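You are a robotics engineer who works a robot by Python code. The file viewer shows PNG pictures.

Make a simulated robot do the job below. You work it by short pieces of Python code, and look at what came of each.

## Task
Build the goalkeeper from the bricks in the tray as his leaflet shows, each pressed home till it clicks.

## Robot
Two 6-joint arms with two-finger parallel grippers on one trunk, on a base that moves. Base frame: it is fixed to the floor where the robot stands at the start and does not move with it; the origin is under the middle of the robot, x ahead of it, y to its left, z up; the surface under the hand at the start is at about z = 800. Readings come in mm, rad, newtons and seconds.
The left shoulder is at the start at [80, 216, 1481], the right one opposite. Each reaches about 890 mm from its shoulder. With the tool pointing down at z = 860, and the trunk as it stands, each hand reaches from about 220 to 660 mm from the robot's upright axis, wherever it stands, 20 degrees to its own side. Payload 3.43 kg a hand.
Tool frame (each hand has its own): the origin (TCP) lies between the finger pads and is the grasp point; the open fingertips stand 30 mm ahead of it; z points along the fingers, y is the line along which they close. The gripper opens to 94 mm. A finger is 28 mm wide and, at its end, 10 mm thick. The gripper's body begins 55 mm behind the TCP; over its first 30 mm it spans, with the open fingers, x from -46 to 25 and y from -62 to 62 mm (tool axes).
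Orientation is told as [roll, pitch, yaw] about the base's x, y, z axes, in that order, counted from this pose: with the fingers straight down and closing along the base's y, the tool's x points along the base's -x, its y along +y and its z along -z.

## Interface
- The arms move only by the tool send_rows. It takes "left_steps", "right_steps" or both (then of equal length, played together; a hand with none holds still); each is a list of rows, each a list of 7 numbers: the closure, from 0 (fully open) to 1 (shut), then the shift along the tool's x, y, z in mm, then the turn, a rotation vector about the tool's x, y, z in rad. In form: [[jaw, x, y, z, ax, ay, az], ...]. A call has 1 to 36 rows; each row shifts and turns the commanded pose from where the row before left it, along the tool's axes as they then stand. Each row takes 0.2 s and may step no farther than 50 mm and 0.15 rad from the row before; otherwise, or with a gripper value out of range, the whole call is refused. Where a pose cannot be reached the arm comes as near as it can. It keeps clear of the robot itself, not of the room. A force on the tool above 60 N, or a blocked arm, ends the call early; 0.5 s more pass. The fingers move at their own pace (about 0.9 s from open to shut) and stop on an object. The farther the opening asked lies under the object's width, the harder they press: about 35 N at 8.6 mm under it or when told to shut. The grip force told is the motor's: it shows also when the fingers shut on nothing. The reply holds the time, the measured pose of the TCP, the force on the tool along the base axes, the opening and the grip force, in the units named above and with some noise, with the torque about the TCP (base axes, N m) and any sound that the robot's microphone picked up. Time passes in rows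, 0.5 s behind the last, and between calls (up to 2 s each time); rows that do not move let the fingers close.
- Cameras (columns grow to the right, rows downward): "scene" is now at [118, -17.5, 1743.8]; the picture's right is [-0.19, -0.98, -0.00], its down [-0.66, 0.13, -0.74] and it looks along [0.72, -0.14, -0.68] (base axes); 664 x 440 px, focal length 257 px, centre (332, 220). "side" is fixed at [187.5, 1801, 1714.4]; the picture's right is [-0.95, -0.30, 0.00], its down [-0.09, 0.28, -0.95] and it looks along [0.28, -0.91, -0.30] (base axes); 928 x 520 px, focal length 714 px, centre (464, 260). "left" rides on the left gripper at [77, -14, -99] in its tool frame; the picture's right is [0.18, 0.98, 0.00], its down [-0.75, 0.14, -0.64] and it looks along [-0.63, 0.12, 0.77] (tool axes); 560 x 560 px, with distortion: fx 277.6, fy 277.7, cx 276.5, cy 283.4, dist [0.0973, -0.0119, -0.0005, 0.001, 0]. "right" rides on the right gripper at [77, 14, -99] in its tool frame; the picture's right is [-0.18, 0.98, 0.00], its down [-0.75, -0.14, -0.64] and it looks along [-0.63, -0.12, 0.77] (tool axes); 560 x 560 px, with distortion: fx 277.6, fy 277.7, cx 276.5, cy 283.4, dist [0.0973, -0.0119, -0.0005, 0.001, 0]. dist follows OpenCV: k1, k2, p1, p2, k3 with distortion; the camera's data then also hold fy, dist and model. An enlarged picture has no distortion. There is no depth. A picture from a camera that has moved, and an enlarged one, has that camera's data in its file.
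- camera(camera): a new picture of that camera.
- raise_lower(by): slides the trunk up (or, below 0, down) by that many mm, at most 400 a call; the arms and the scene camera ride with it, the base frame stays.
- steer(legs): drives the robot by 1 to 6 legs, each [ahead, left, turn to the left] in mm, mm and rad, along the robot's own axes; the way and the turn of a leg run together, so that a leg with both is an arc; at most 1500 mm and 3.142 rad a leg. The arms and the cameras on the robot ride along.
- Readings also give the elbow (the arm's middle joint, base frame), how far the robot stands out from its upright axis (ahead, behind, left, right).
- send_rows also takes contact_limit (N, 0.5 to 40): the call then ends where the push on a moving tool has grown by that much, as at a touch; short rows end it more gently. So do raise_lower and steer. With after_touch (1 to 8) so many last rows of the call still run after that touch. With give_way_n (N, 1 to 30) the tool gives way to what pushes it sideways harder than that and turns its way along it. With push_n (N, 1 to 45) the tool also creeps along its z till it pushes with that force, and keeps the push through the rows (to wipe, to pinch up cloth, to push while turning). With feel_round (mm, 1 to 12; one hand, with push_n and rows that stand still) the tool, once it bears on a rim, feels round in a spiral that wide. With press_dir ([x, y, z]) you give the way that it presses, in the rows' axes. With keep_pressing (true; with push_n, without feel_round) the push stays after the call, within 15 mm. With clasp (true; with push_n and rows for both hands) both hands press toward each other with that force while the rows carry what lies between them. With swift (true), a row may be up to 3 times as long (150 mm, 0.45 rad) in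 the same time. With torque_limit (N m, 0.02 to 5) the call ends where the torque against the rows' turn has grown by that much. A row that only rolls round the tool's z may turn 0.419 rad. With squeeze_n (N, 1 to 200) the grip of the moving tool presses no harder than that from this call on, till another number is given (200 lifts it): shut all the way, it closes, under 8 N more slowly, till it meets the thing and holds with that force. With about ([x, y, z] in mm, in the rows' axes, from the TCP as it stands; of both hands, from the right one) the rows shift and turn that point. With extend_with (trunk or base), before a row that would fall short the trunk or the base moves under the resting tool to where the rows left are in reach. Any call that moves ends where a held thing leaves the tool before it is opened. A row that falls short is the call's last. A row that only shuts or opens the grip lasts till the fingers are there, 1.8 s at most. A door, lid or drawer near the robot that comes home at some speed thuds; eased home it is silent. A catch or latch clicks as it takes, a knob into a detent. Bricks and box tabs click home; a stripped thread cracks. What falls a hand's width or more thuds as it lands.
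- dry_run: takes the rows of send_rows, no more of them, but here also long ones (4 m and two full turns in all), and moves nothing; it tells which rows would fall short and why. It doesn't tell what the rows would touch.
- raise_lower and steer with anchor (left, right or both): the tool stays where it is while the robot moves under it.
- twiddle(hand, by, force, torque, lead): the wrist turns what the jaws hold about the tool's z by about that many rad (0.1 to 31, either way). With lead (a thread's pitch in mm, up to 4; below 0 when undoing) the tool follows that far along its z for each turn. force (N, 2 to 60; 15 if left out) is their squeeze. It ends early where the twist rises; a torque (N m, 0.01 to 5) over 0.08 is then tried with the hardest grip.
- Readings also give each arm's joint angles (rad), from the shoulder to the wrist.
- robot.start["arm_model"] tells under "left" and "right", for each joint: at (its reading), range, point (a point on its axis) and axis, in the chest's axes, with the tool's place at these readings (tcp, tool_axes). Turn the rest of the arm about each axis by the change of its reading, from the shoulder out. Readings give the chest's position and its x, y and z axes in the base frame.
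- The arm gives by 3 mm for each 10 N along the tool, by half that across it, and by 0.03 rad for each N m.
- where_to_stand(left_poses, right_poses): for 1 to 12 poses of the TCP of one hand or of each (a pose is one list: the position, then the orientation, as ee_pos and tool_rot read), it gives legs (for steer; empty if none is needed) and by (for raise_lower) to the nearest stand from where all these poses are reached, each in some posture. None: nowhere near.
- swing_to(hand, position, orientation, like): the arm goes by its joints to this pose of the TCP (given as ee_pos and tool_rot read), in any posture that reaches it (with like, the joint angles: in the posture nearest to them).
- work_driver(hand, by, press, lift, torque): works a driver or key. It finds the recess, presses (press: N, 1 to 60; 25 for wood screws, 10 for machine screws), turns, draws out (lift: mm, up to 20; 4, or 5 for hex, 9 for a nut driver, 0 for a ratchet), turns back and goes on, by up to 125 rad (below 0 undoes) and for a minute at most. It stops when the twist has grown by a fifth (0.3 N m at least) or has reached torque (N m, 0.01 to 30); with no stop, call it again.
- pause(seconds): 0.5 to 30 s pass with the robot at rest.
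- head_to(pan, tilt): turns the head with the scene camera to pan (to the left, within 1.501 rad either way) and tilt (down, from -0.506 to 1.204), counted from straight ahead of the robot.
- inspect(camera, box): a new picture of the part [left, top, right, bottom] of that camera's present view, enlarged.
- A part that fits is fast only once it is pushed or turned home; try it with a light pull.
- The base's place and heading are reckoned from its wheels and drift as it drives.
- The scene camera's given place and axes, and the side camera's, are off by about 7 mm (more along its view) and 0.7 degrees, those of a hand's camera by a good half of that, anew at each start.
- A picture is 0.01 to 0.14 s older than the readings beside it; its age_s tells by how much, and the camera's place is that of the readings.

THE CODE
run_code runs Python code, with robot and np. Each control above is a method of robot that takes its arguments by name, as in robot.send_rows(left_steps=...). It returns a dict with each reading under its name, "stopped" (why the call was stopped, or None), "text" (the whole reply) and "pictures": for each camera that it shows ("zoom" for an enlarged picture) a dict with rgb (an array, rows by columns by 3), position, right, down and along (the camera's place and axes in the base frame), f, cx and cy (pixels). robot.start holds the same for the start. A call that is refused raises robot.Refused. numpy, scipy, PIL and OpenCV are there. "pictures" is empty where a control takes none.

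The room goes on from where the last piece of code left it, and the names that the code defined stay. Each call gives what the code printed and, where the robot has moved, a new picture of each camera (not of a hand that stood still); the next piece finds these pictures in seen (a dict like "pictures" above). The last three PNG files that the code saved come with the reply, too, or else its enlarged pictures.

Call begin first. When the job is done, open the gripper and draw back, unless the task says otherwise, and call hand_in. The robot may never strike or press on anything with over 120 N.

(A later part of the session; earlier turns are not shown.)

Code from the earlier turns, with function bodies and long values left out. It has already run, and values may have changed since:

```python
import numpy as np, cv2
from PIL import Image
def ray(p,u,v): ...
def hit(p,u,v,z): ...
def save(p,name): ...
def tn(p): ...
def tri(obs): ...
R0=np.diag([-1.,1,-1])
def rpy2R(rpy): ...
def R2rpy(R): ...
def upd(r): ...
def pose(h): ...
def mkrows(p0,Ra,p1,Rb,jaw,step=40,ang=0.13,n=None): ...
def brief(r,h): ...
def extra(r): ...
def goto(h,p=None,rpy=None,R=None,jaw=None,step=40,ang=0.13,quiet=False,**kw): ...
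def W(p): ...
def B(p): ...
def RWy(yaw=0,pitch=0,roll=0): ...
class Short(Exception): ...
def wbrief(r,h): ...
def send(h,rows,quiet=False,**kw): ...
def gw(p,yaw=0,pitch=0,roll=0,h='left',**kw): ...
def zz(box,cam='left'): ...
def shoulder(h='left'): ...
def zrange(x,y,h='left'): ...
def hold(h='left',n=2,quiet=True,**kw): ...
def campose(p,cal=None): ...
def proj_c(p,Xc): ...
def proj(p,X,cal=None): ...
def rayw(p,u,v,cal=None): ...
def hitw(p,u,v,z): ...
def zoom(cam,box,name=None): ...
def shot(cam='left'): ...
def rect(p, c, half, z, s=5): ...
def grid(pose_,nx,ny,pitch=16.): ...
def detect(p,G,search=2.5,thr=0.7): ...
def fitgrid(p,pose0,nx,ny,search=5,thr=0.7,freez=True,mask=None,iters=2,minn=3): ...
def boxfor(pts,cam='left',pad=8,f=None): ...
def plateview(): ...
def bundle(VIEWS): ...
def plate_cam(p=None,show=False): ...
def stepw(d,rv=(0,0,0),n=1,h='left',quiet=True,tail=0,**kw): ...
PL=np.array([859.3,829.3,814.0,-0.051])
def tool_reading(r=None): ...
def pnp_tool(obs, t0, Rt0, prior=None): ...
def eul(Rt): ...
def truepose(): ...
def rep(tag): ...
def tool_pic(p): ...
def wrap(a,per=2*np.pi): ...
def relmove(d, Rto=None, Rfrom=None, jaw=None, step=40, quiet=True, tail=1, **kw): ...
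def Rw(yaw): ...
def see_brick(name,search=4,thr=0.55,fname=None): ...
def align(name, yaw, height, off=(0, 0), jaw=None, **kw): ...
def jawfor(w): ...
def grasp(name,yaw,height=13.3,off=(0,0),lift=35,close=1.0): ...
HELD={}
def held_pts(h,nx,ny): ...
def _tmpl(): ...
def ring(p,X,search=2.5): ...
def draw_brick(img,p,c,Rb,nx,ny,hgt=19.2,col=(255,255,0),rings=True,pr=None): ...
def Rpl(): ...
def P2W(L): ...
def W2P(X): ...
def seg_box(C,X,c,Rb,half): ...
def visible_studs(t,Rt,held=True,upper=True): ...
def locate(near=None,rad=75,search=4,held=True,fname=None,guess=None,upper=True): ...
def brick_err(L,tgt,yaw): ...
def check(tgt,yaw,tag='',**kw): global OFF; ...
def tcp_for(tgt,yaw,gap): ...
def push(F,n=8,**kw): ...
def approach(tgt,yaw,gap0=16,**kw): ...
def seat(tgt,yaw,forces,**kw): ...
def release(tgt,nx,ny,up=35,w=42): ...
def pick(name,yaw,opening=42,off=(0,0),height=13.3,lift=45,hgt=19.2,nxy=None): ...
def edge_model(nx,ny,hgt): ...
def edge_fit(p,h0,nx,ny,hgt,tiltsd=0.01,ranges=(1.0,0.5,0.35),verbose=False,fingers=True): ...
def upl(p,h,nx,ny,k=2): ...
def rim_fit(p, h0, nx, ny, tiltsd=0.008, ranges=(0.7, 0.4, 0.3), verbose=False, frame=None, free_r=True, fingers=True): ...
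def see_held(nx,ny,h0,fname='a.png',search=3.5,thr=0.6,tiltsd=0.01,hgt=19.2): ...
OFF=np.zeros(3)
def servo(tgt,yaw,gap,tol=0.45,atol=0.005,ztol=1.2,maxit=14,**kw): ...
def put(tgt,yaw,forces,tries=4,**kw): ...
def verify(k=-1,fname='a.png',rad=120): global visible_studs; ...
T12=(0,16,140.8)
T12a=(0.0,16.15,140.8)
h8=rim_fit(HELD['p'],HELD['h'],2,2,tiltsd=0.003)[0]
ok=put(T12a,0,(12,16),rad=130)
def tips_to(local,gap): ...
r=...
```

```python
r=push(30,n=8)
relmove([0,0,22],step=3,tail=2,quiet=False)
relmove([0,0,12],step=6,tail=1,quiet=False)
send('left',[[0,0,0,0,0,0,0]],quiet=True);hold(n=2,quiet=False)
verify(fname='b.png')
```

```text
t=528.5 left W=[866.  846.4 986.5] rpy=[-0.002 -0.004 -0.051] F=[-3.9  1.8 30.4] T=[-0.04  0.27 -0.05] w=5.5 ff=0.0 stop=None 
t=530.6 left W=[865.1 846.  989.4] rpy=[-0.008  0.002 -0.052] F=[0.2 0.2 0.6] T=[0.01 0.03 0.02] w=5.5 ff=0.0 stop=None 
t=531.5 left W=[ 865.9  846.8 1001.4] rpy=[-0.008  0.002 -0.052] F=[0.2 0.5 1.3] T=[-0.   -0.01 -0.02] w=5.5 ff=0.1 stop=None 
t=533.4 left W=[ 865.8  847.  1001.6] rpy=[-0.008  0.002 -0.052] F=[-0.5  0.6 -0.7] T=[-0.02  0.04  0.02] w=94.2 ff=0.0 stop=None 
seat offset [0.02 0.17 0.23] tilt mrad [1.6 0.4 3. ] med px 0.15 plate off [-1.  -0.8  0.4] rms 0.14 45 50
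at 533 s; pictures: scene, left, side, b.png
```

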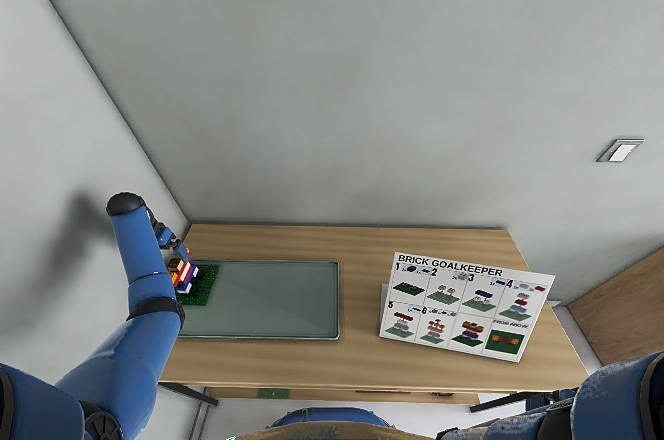

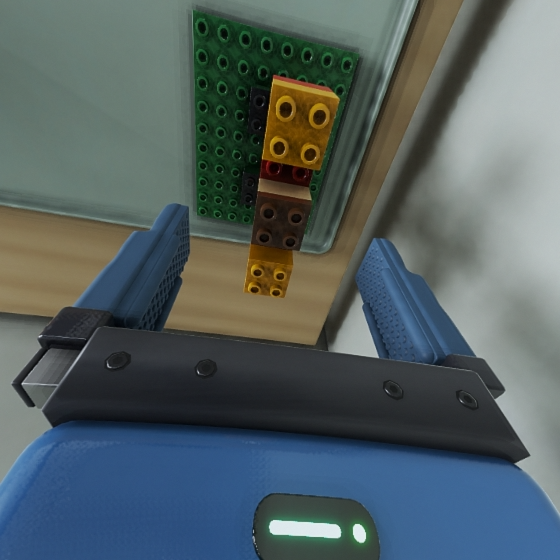

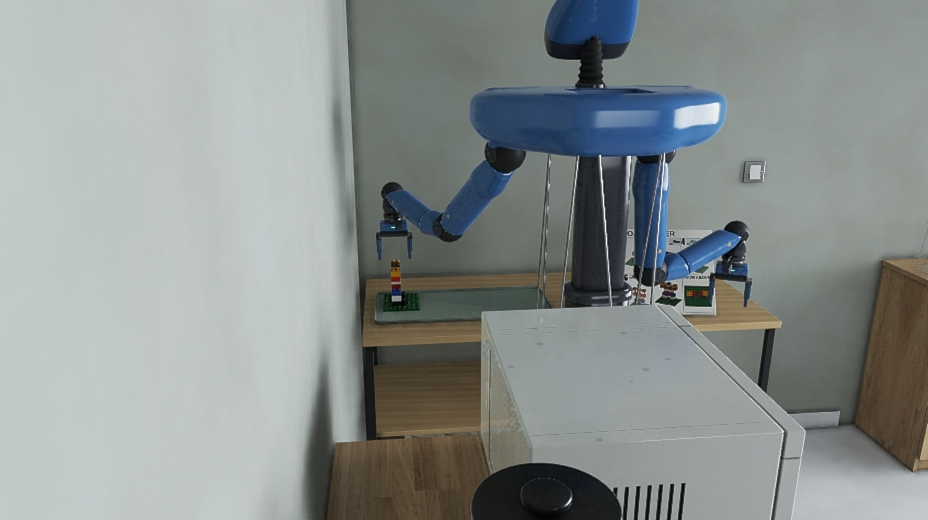

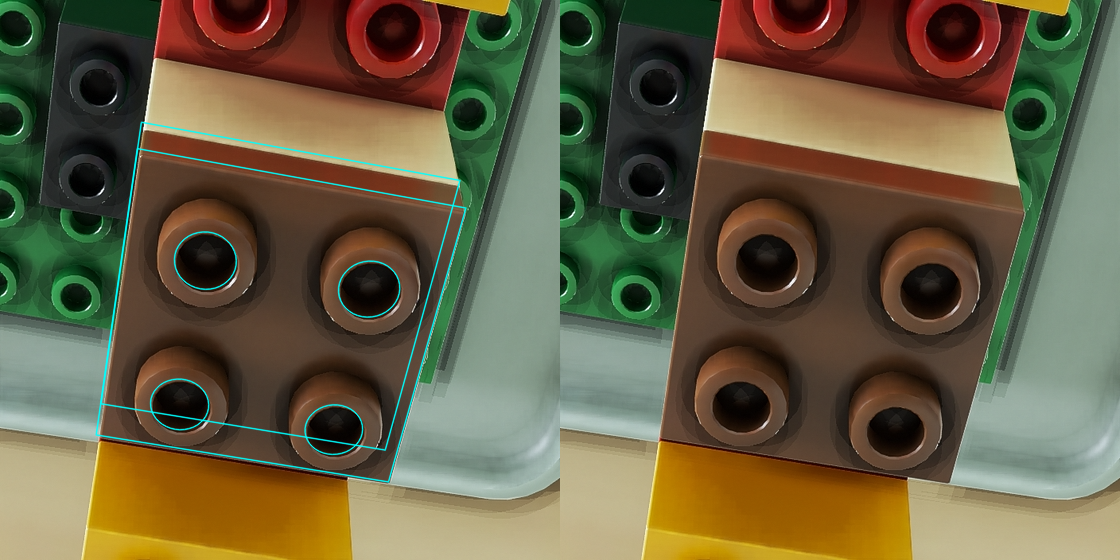

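```python
gw([868,845,1018],yaw=-0.05,quiet=True)
gw([870,720,1010],yaw=0.0,quiet=True)
gw([860,620,960],yaw=1.2,quiet=True)
gw([855,650,915],yaw=1.52,pitch=-0.7);hold(n=3)
f=shot()
Cn=P2W(np.array([[sx*80,y,z] for sx in(-1,1) for y in(-64,32) for z in(-12,142)]))
p=zoom('left',boxfor(P2W(np.array([[sx*75,y,z] for sx in(-1,1) for y in(-20,32) for z in(-12,145)])),pad=3,f=f))
up=zoom('left',boxfor(P2W(np.array([[sx*66,0,z] for sx in(-1,1) for z in(60,145)])),pad=2,f=f))
lo=zoom('left',boxfor(P2W(np.array([[sx*55,-10,z] for sx in(-1,1) for z in(-12,80)])),pad=2,f=f))
Image.fromarray(np.rot90(p['rgb'],2)).save('a.png')
Image.fromarray(np.hstack([np.rot90(up['rgb'],2),np.rot90(lo['rgb'],2)])).save('b.png')
zoom('scene',[140,235,235,315],'c.png');
```

```text
t=539.5 left W=[853.9 647.6 916.3] rpy=[-0.011 -0.698  1.516] F=[ 0.2 -0.4 -0.4] T=[ 0.01 -0.01 -0.02] w=94.2 ff=0.1 stop=None
at 540 s; pictures: scene, left, side, a.png, b.png, c.png
```

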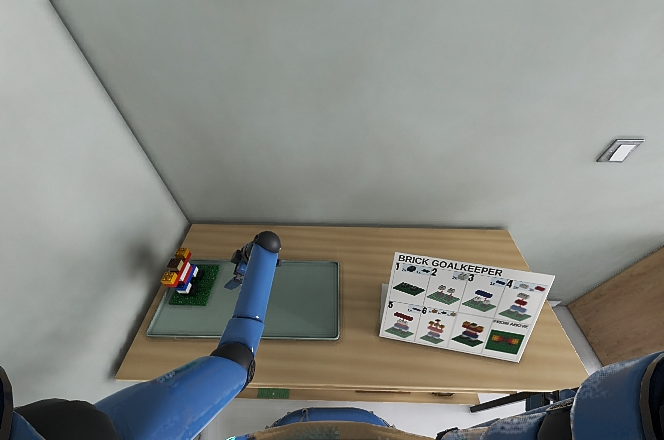

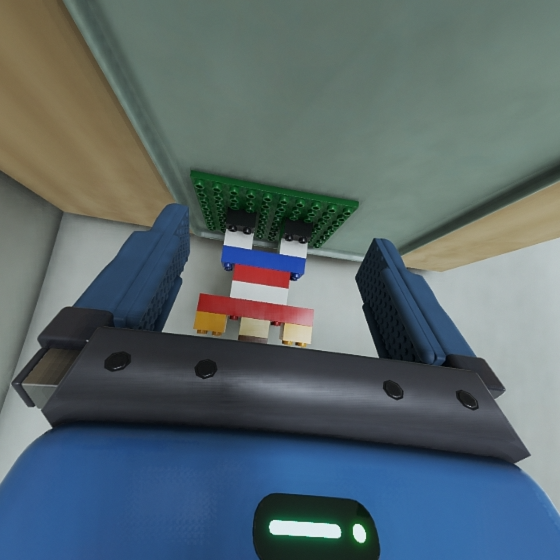

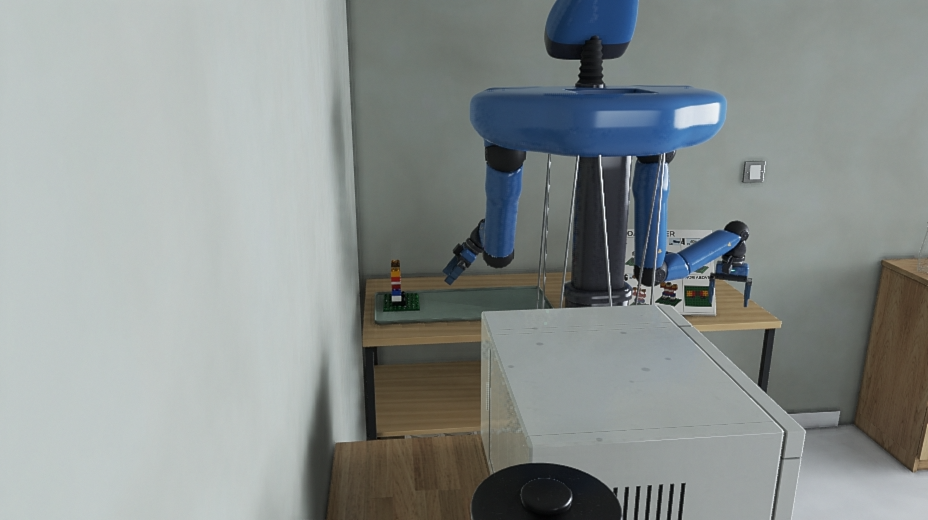

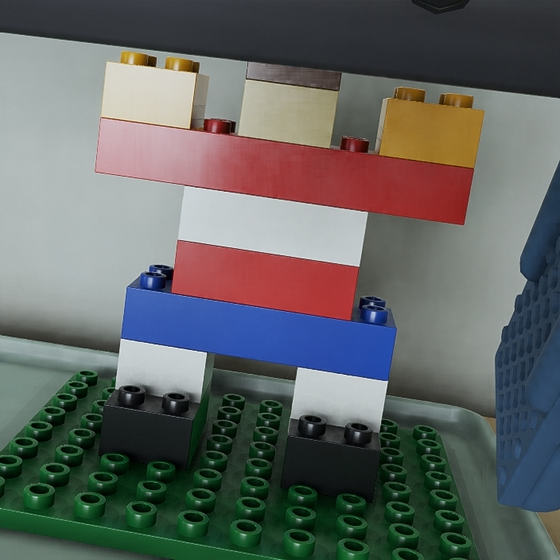

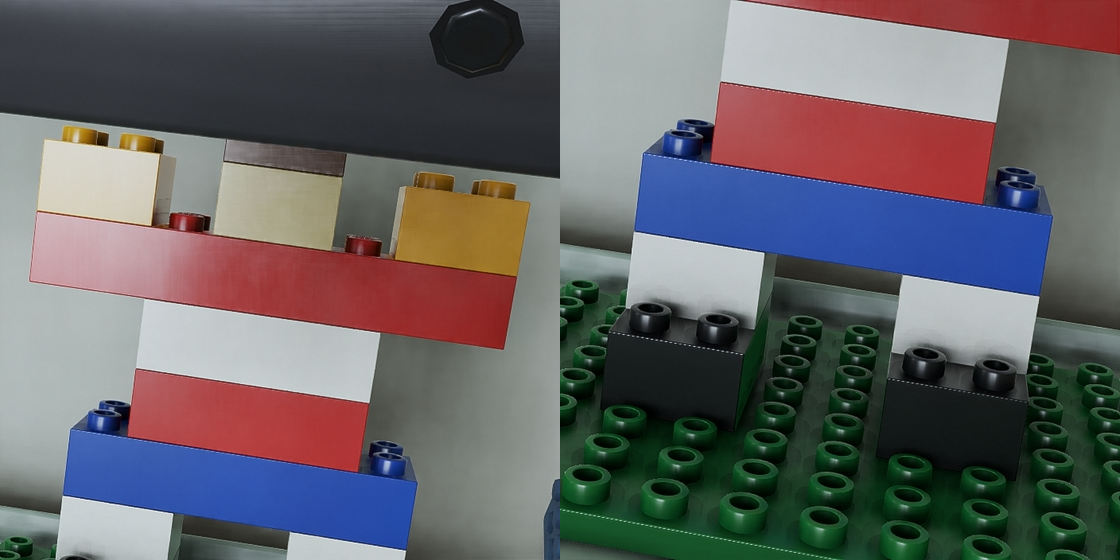

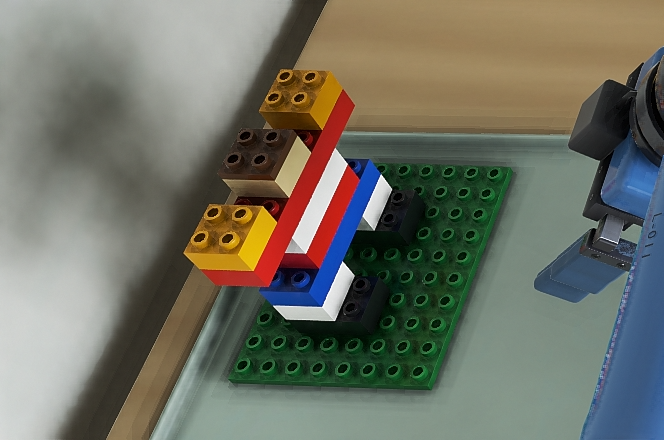

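```python
gw([830,580,950],yaw=0.8,pitch=-0.1,quiet=True)
gw([720,520,935],yaw=0.0)
r=upd(robot.pause(seconds=2));print(extra(r),r['left_gripper_width'],r['right_gripper_width'])
zoom('scene',[140,235,235,315],'a.png');zoom('side',[372,250,434,315],'b.png');
```

```text
t=544.1 left W=[719.9 520.6 936.2] rpy=[-0.003 -0.003 -0.001] F=[ 0.1 -0.  -0.5] T=[-0.02 -0.01 -0.03] w=94.2 ff=0.0 stop=None 
[] 94.2 94.0
at 546 s; pictures: scene, left, side, a.png, b.png
```

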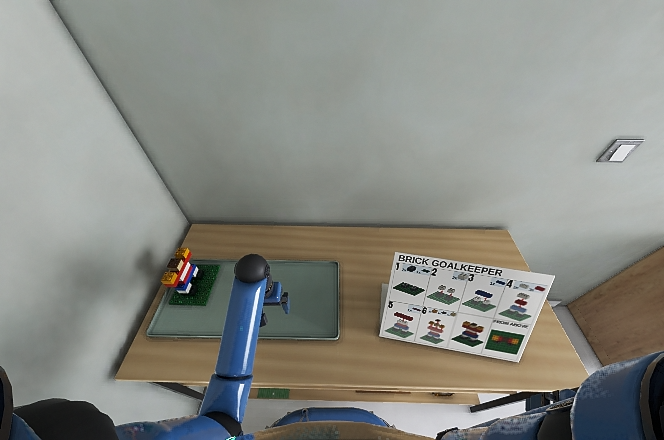

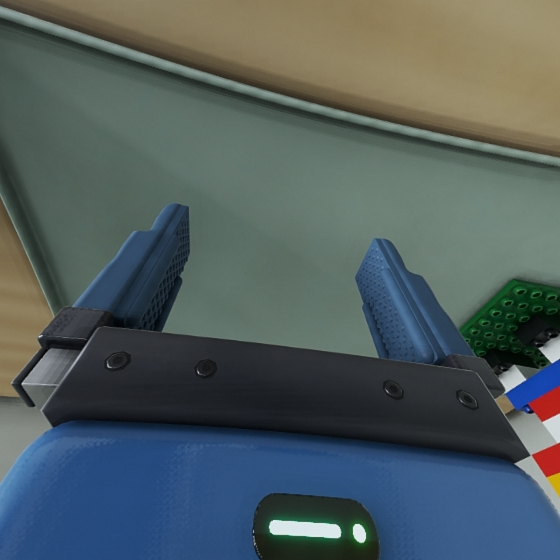

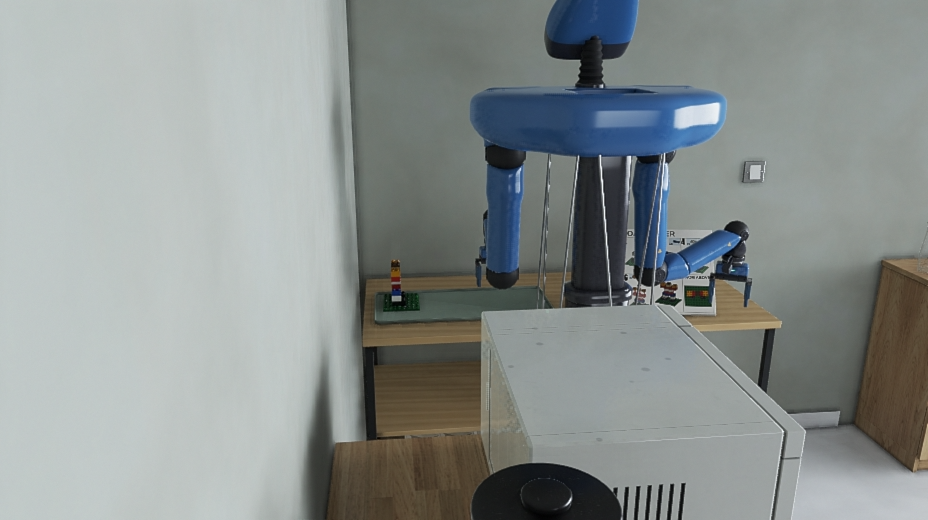

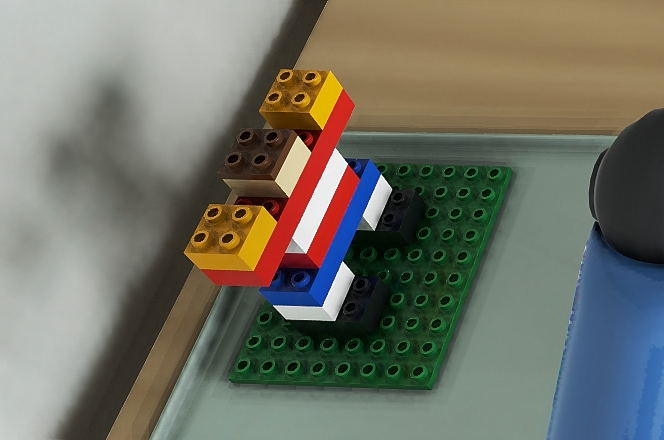

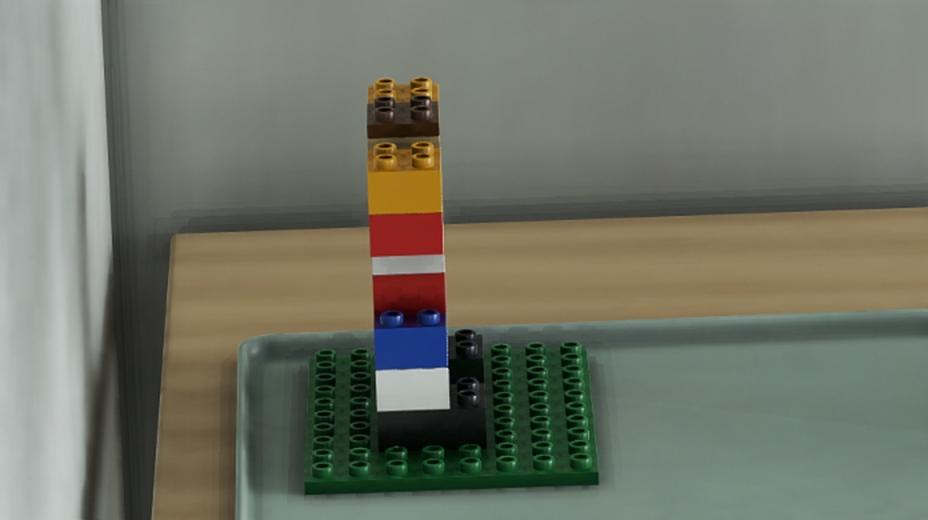

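Request:
hand_in()

```text
Handed in.
```

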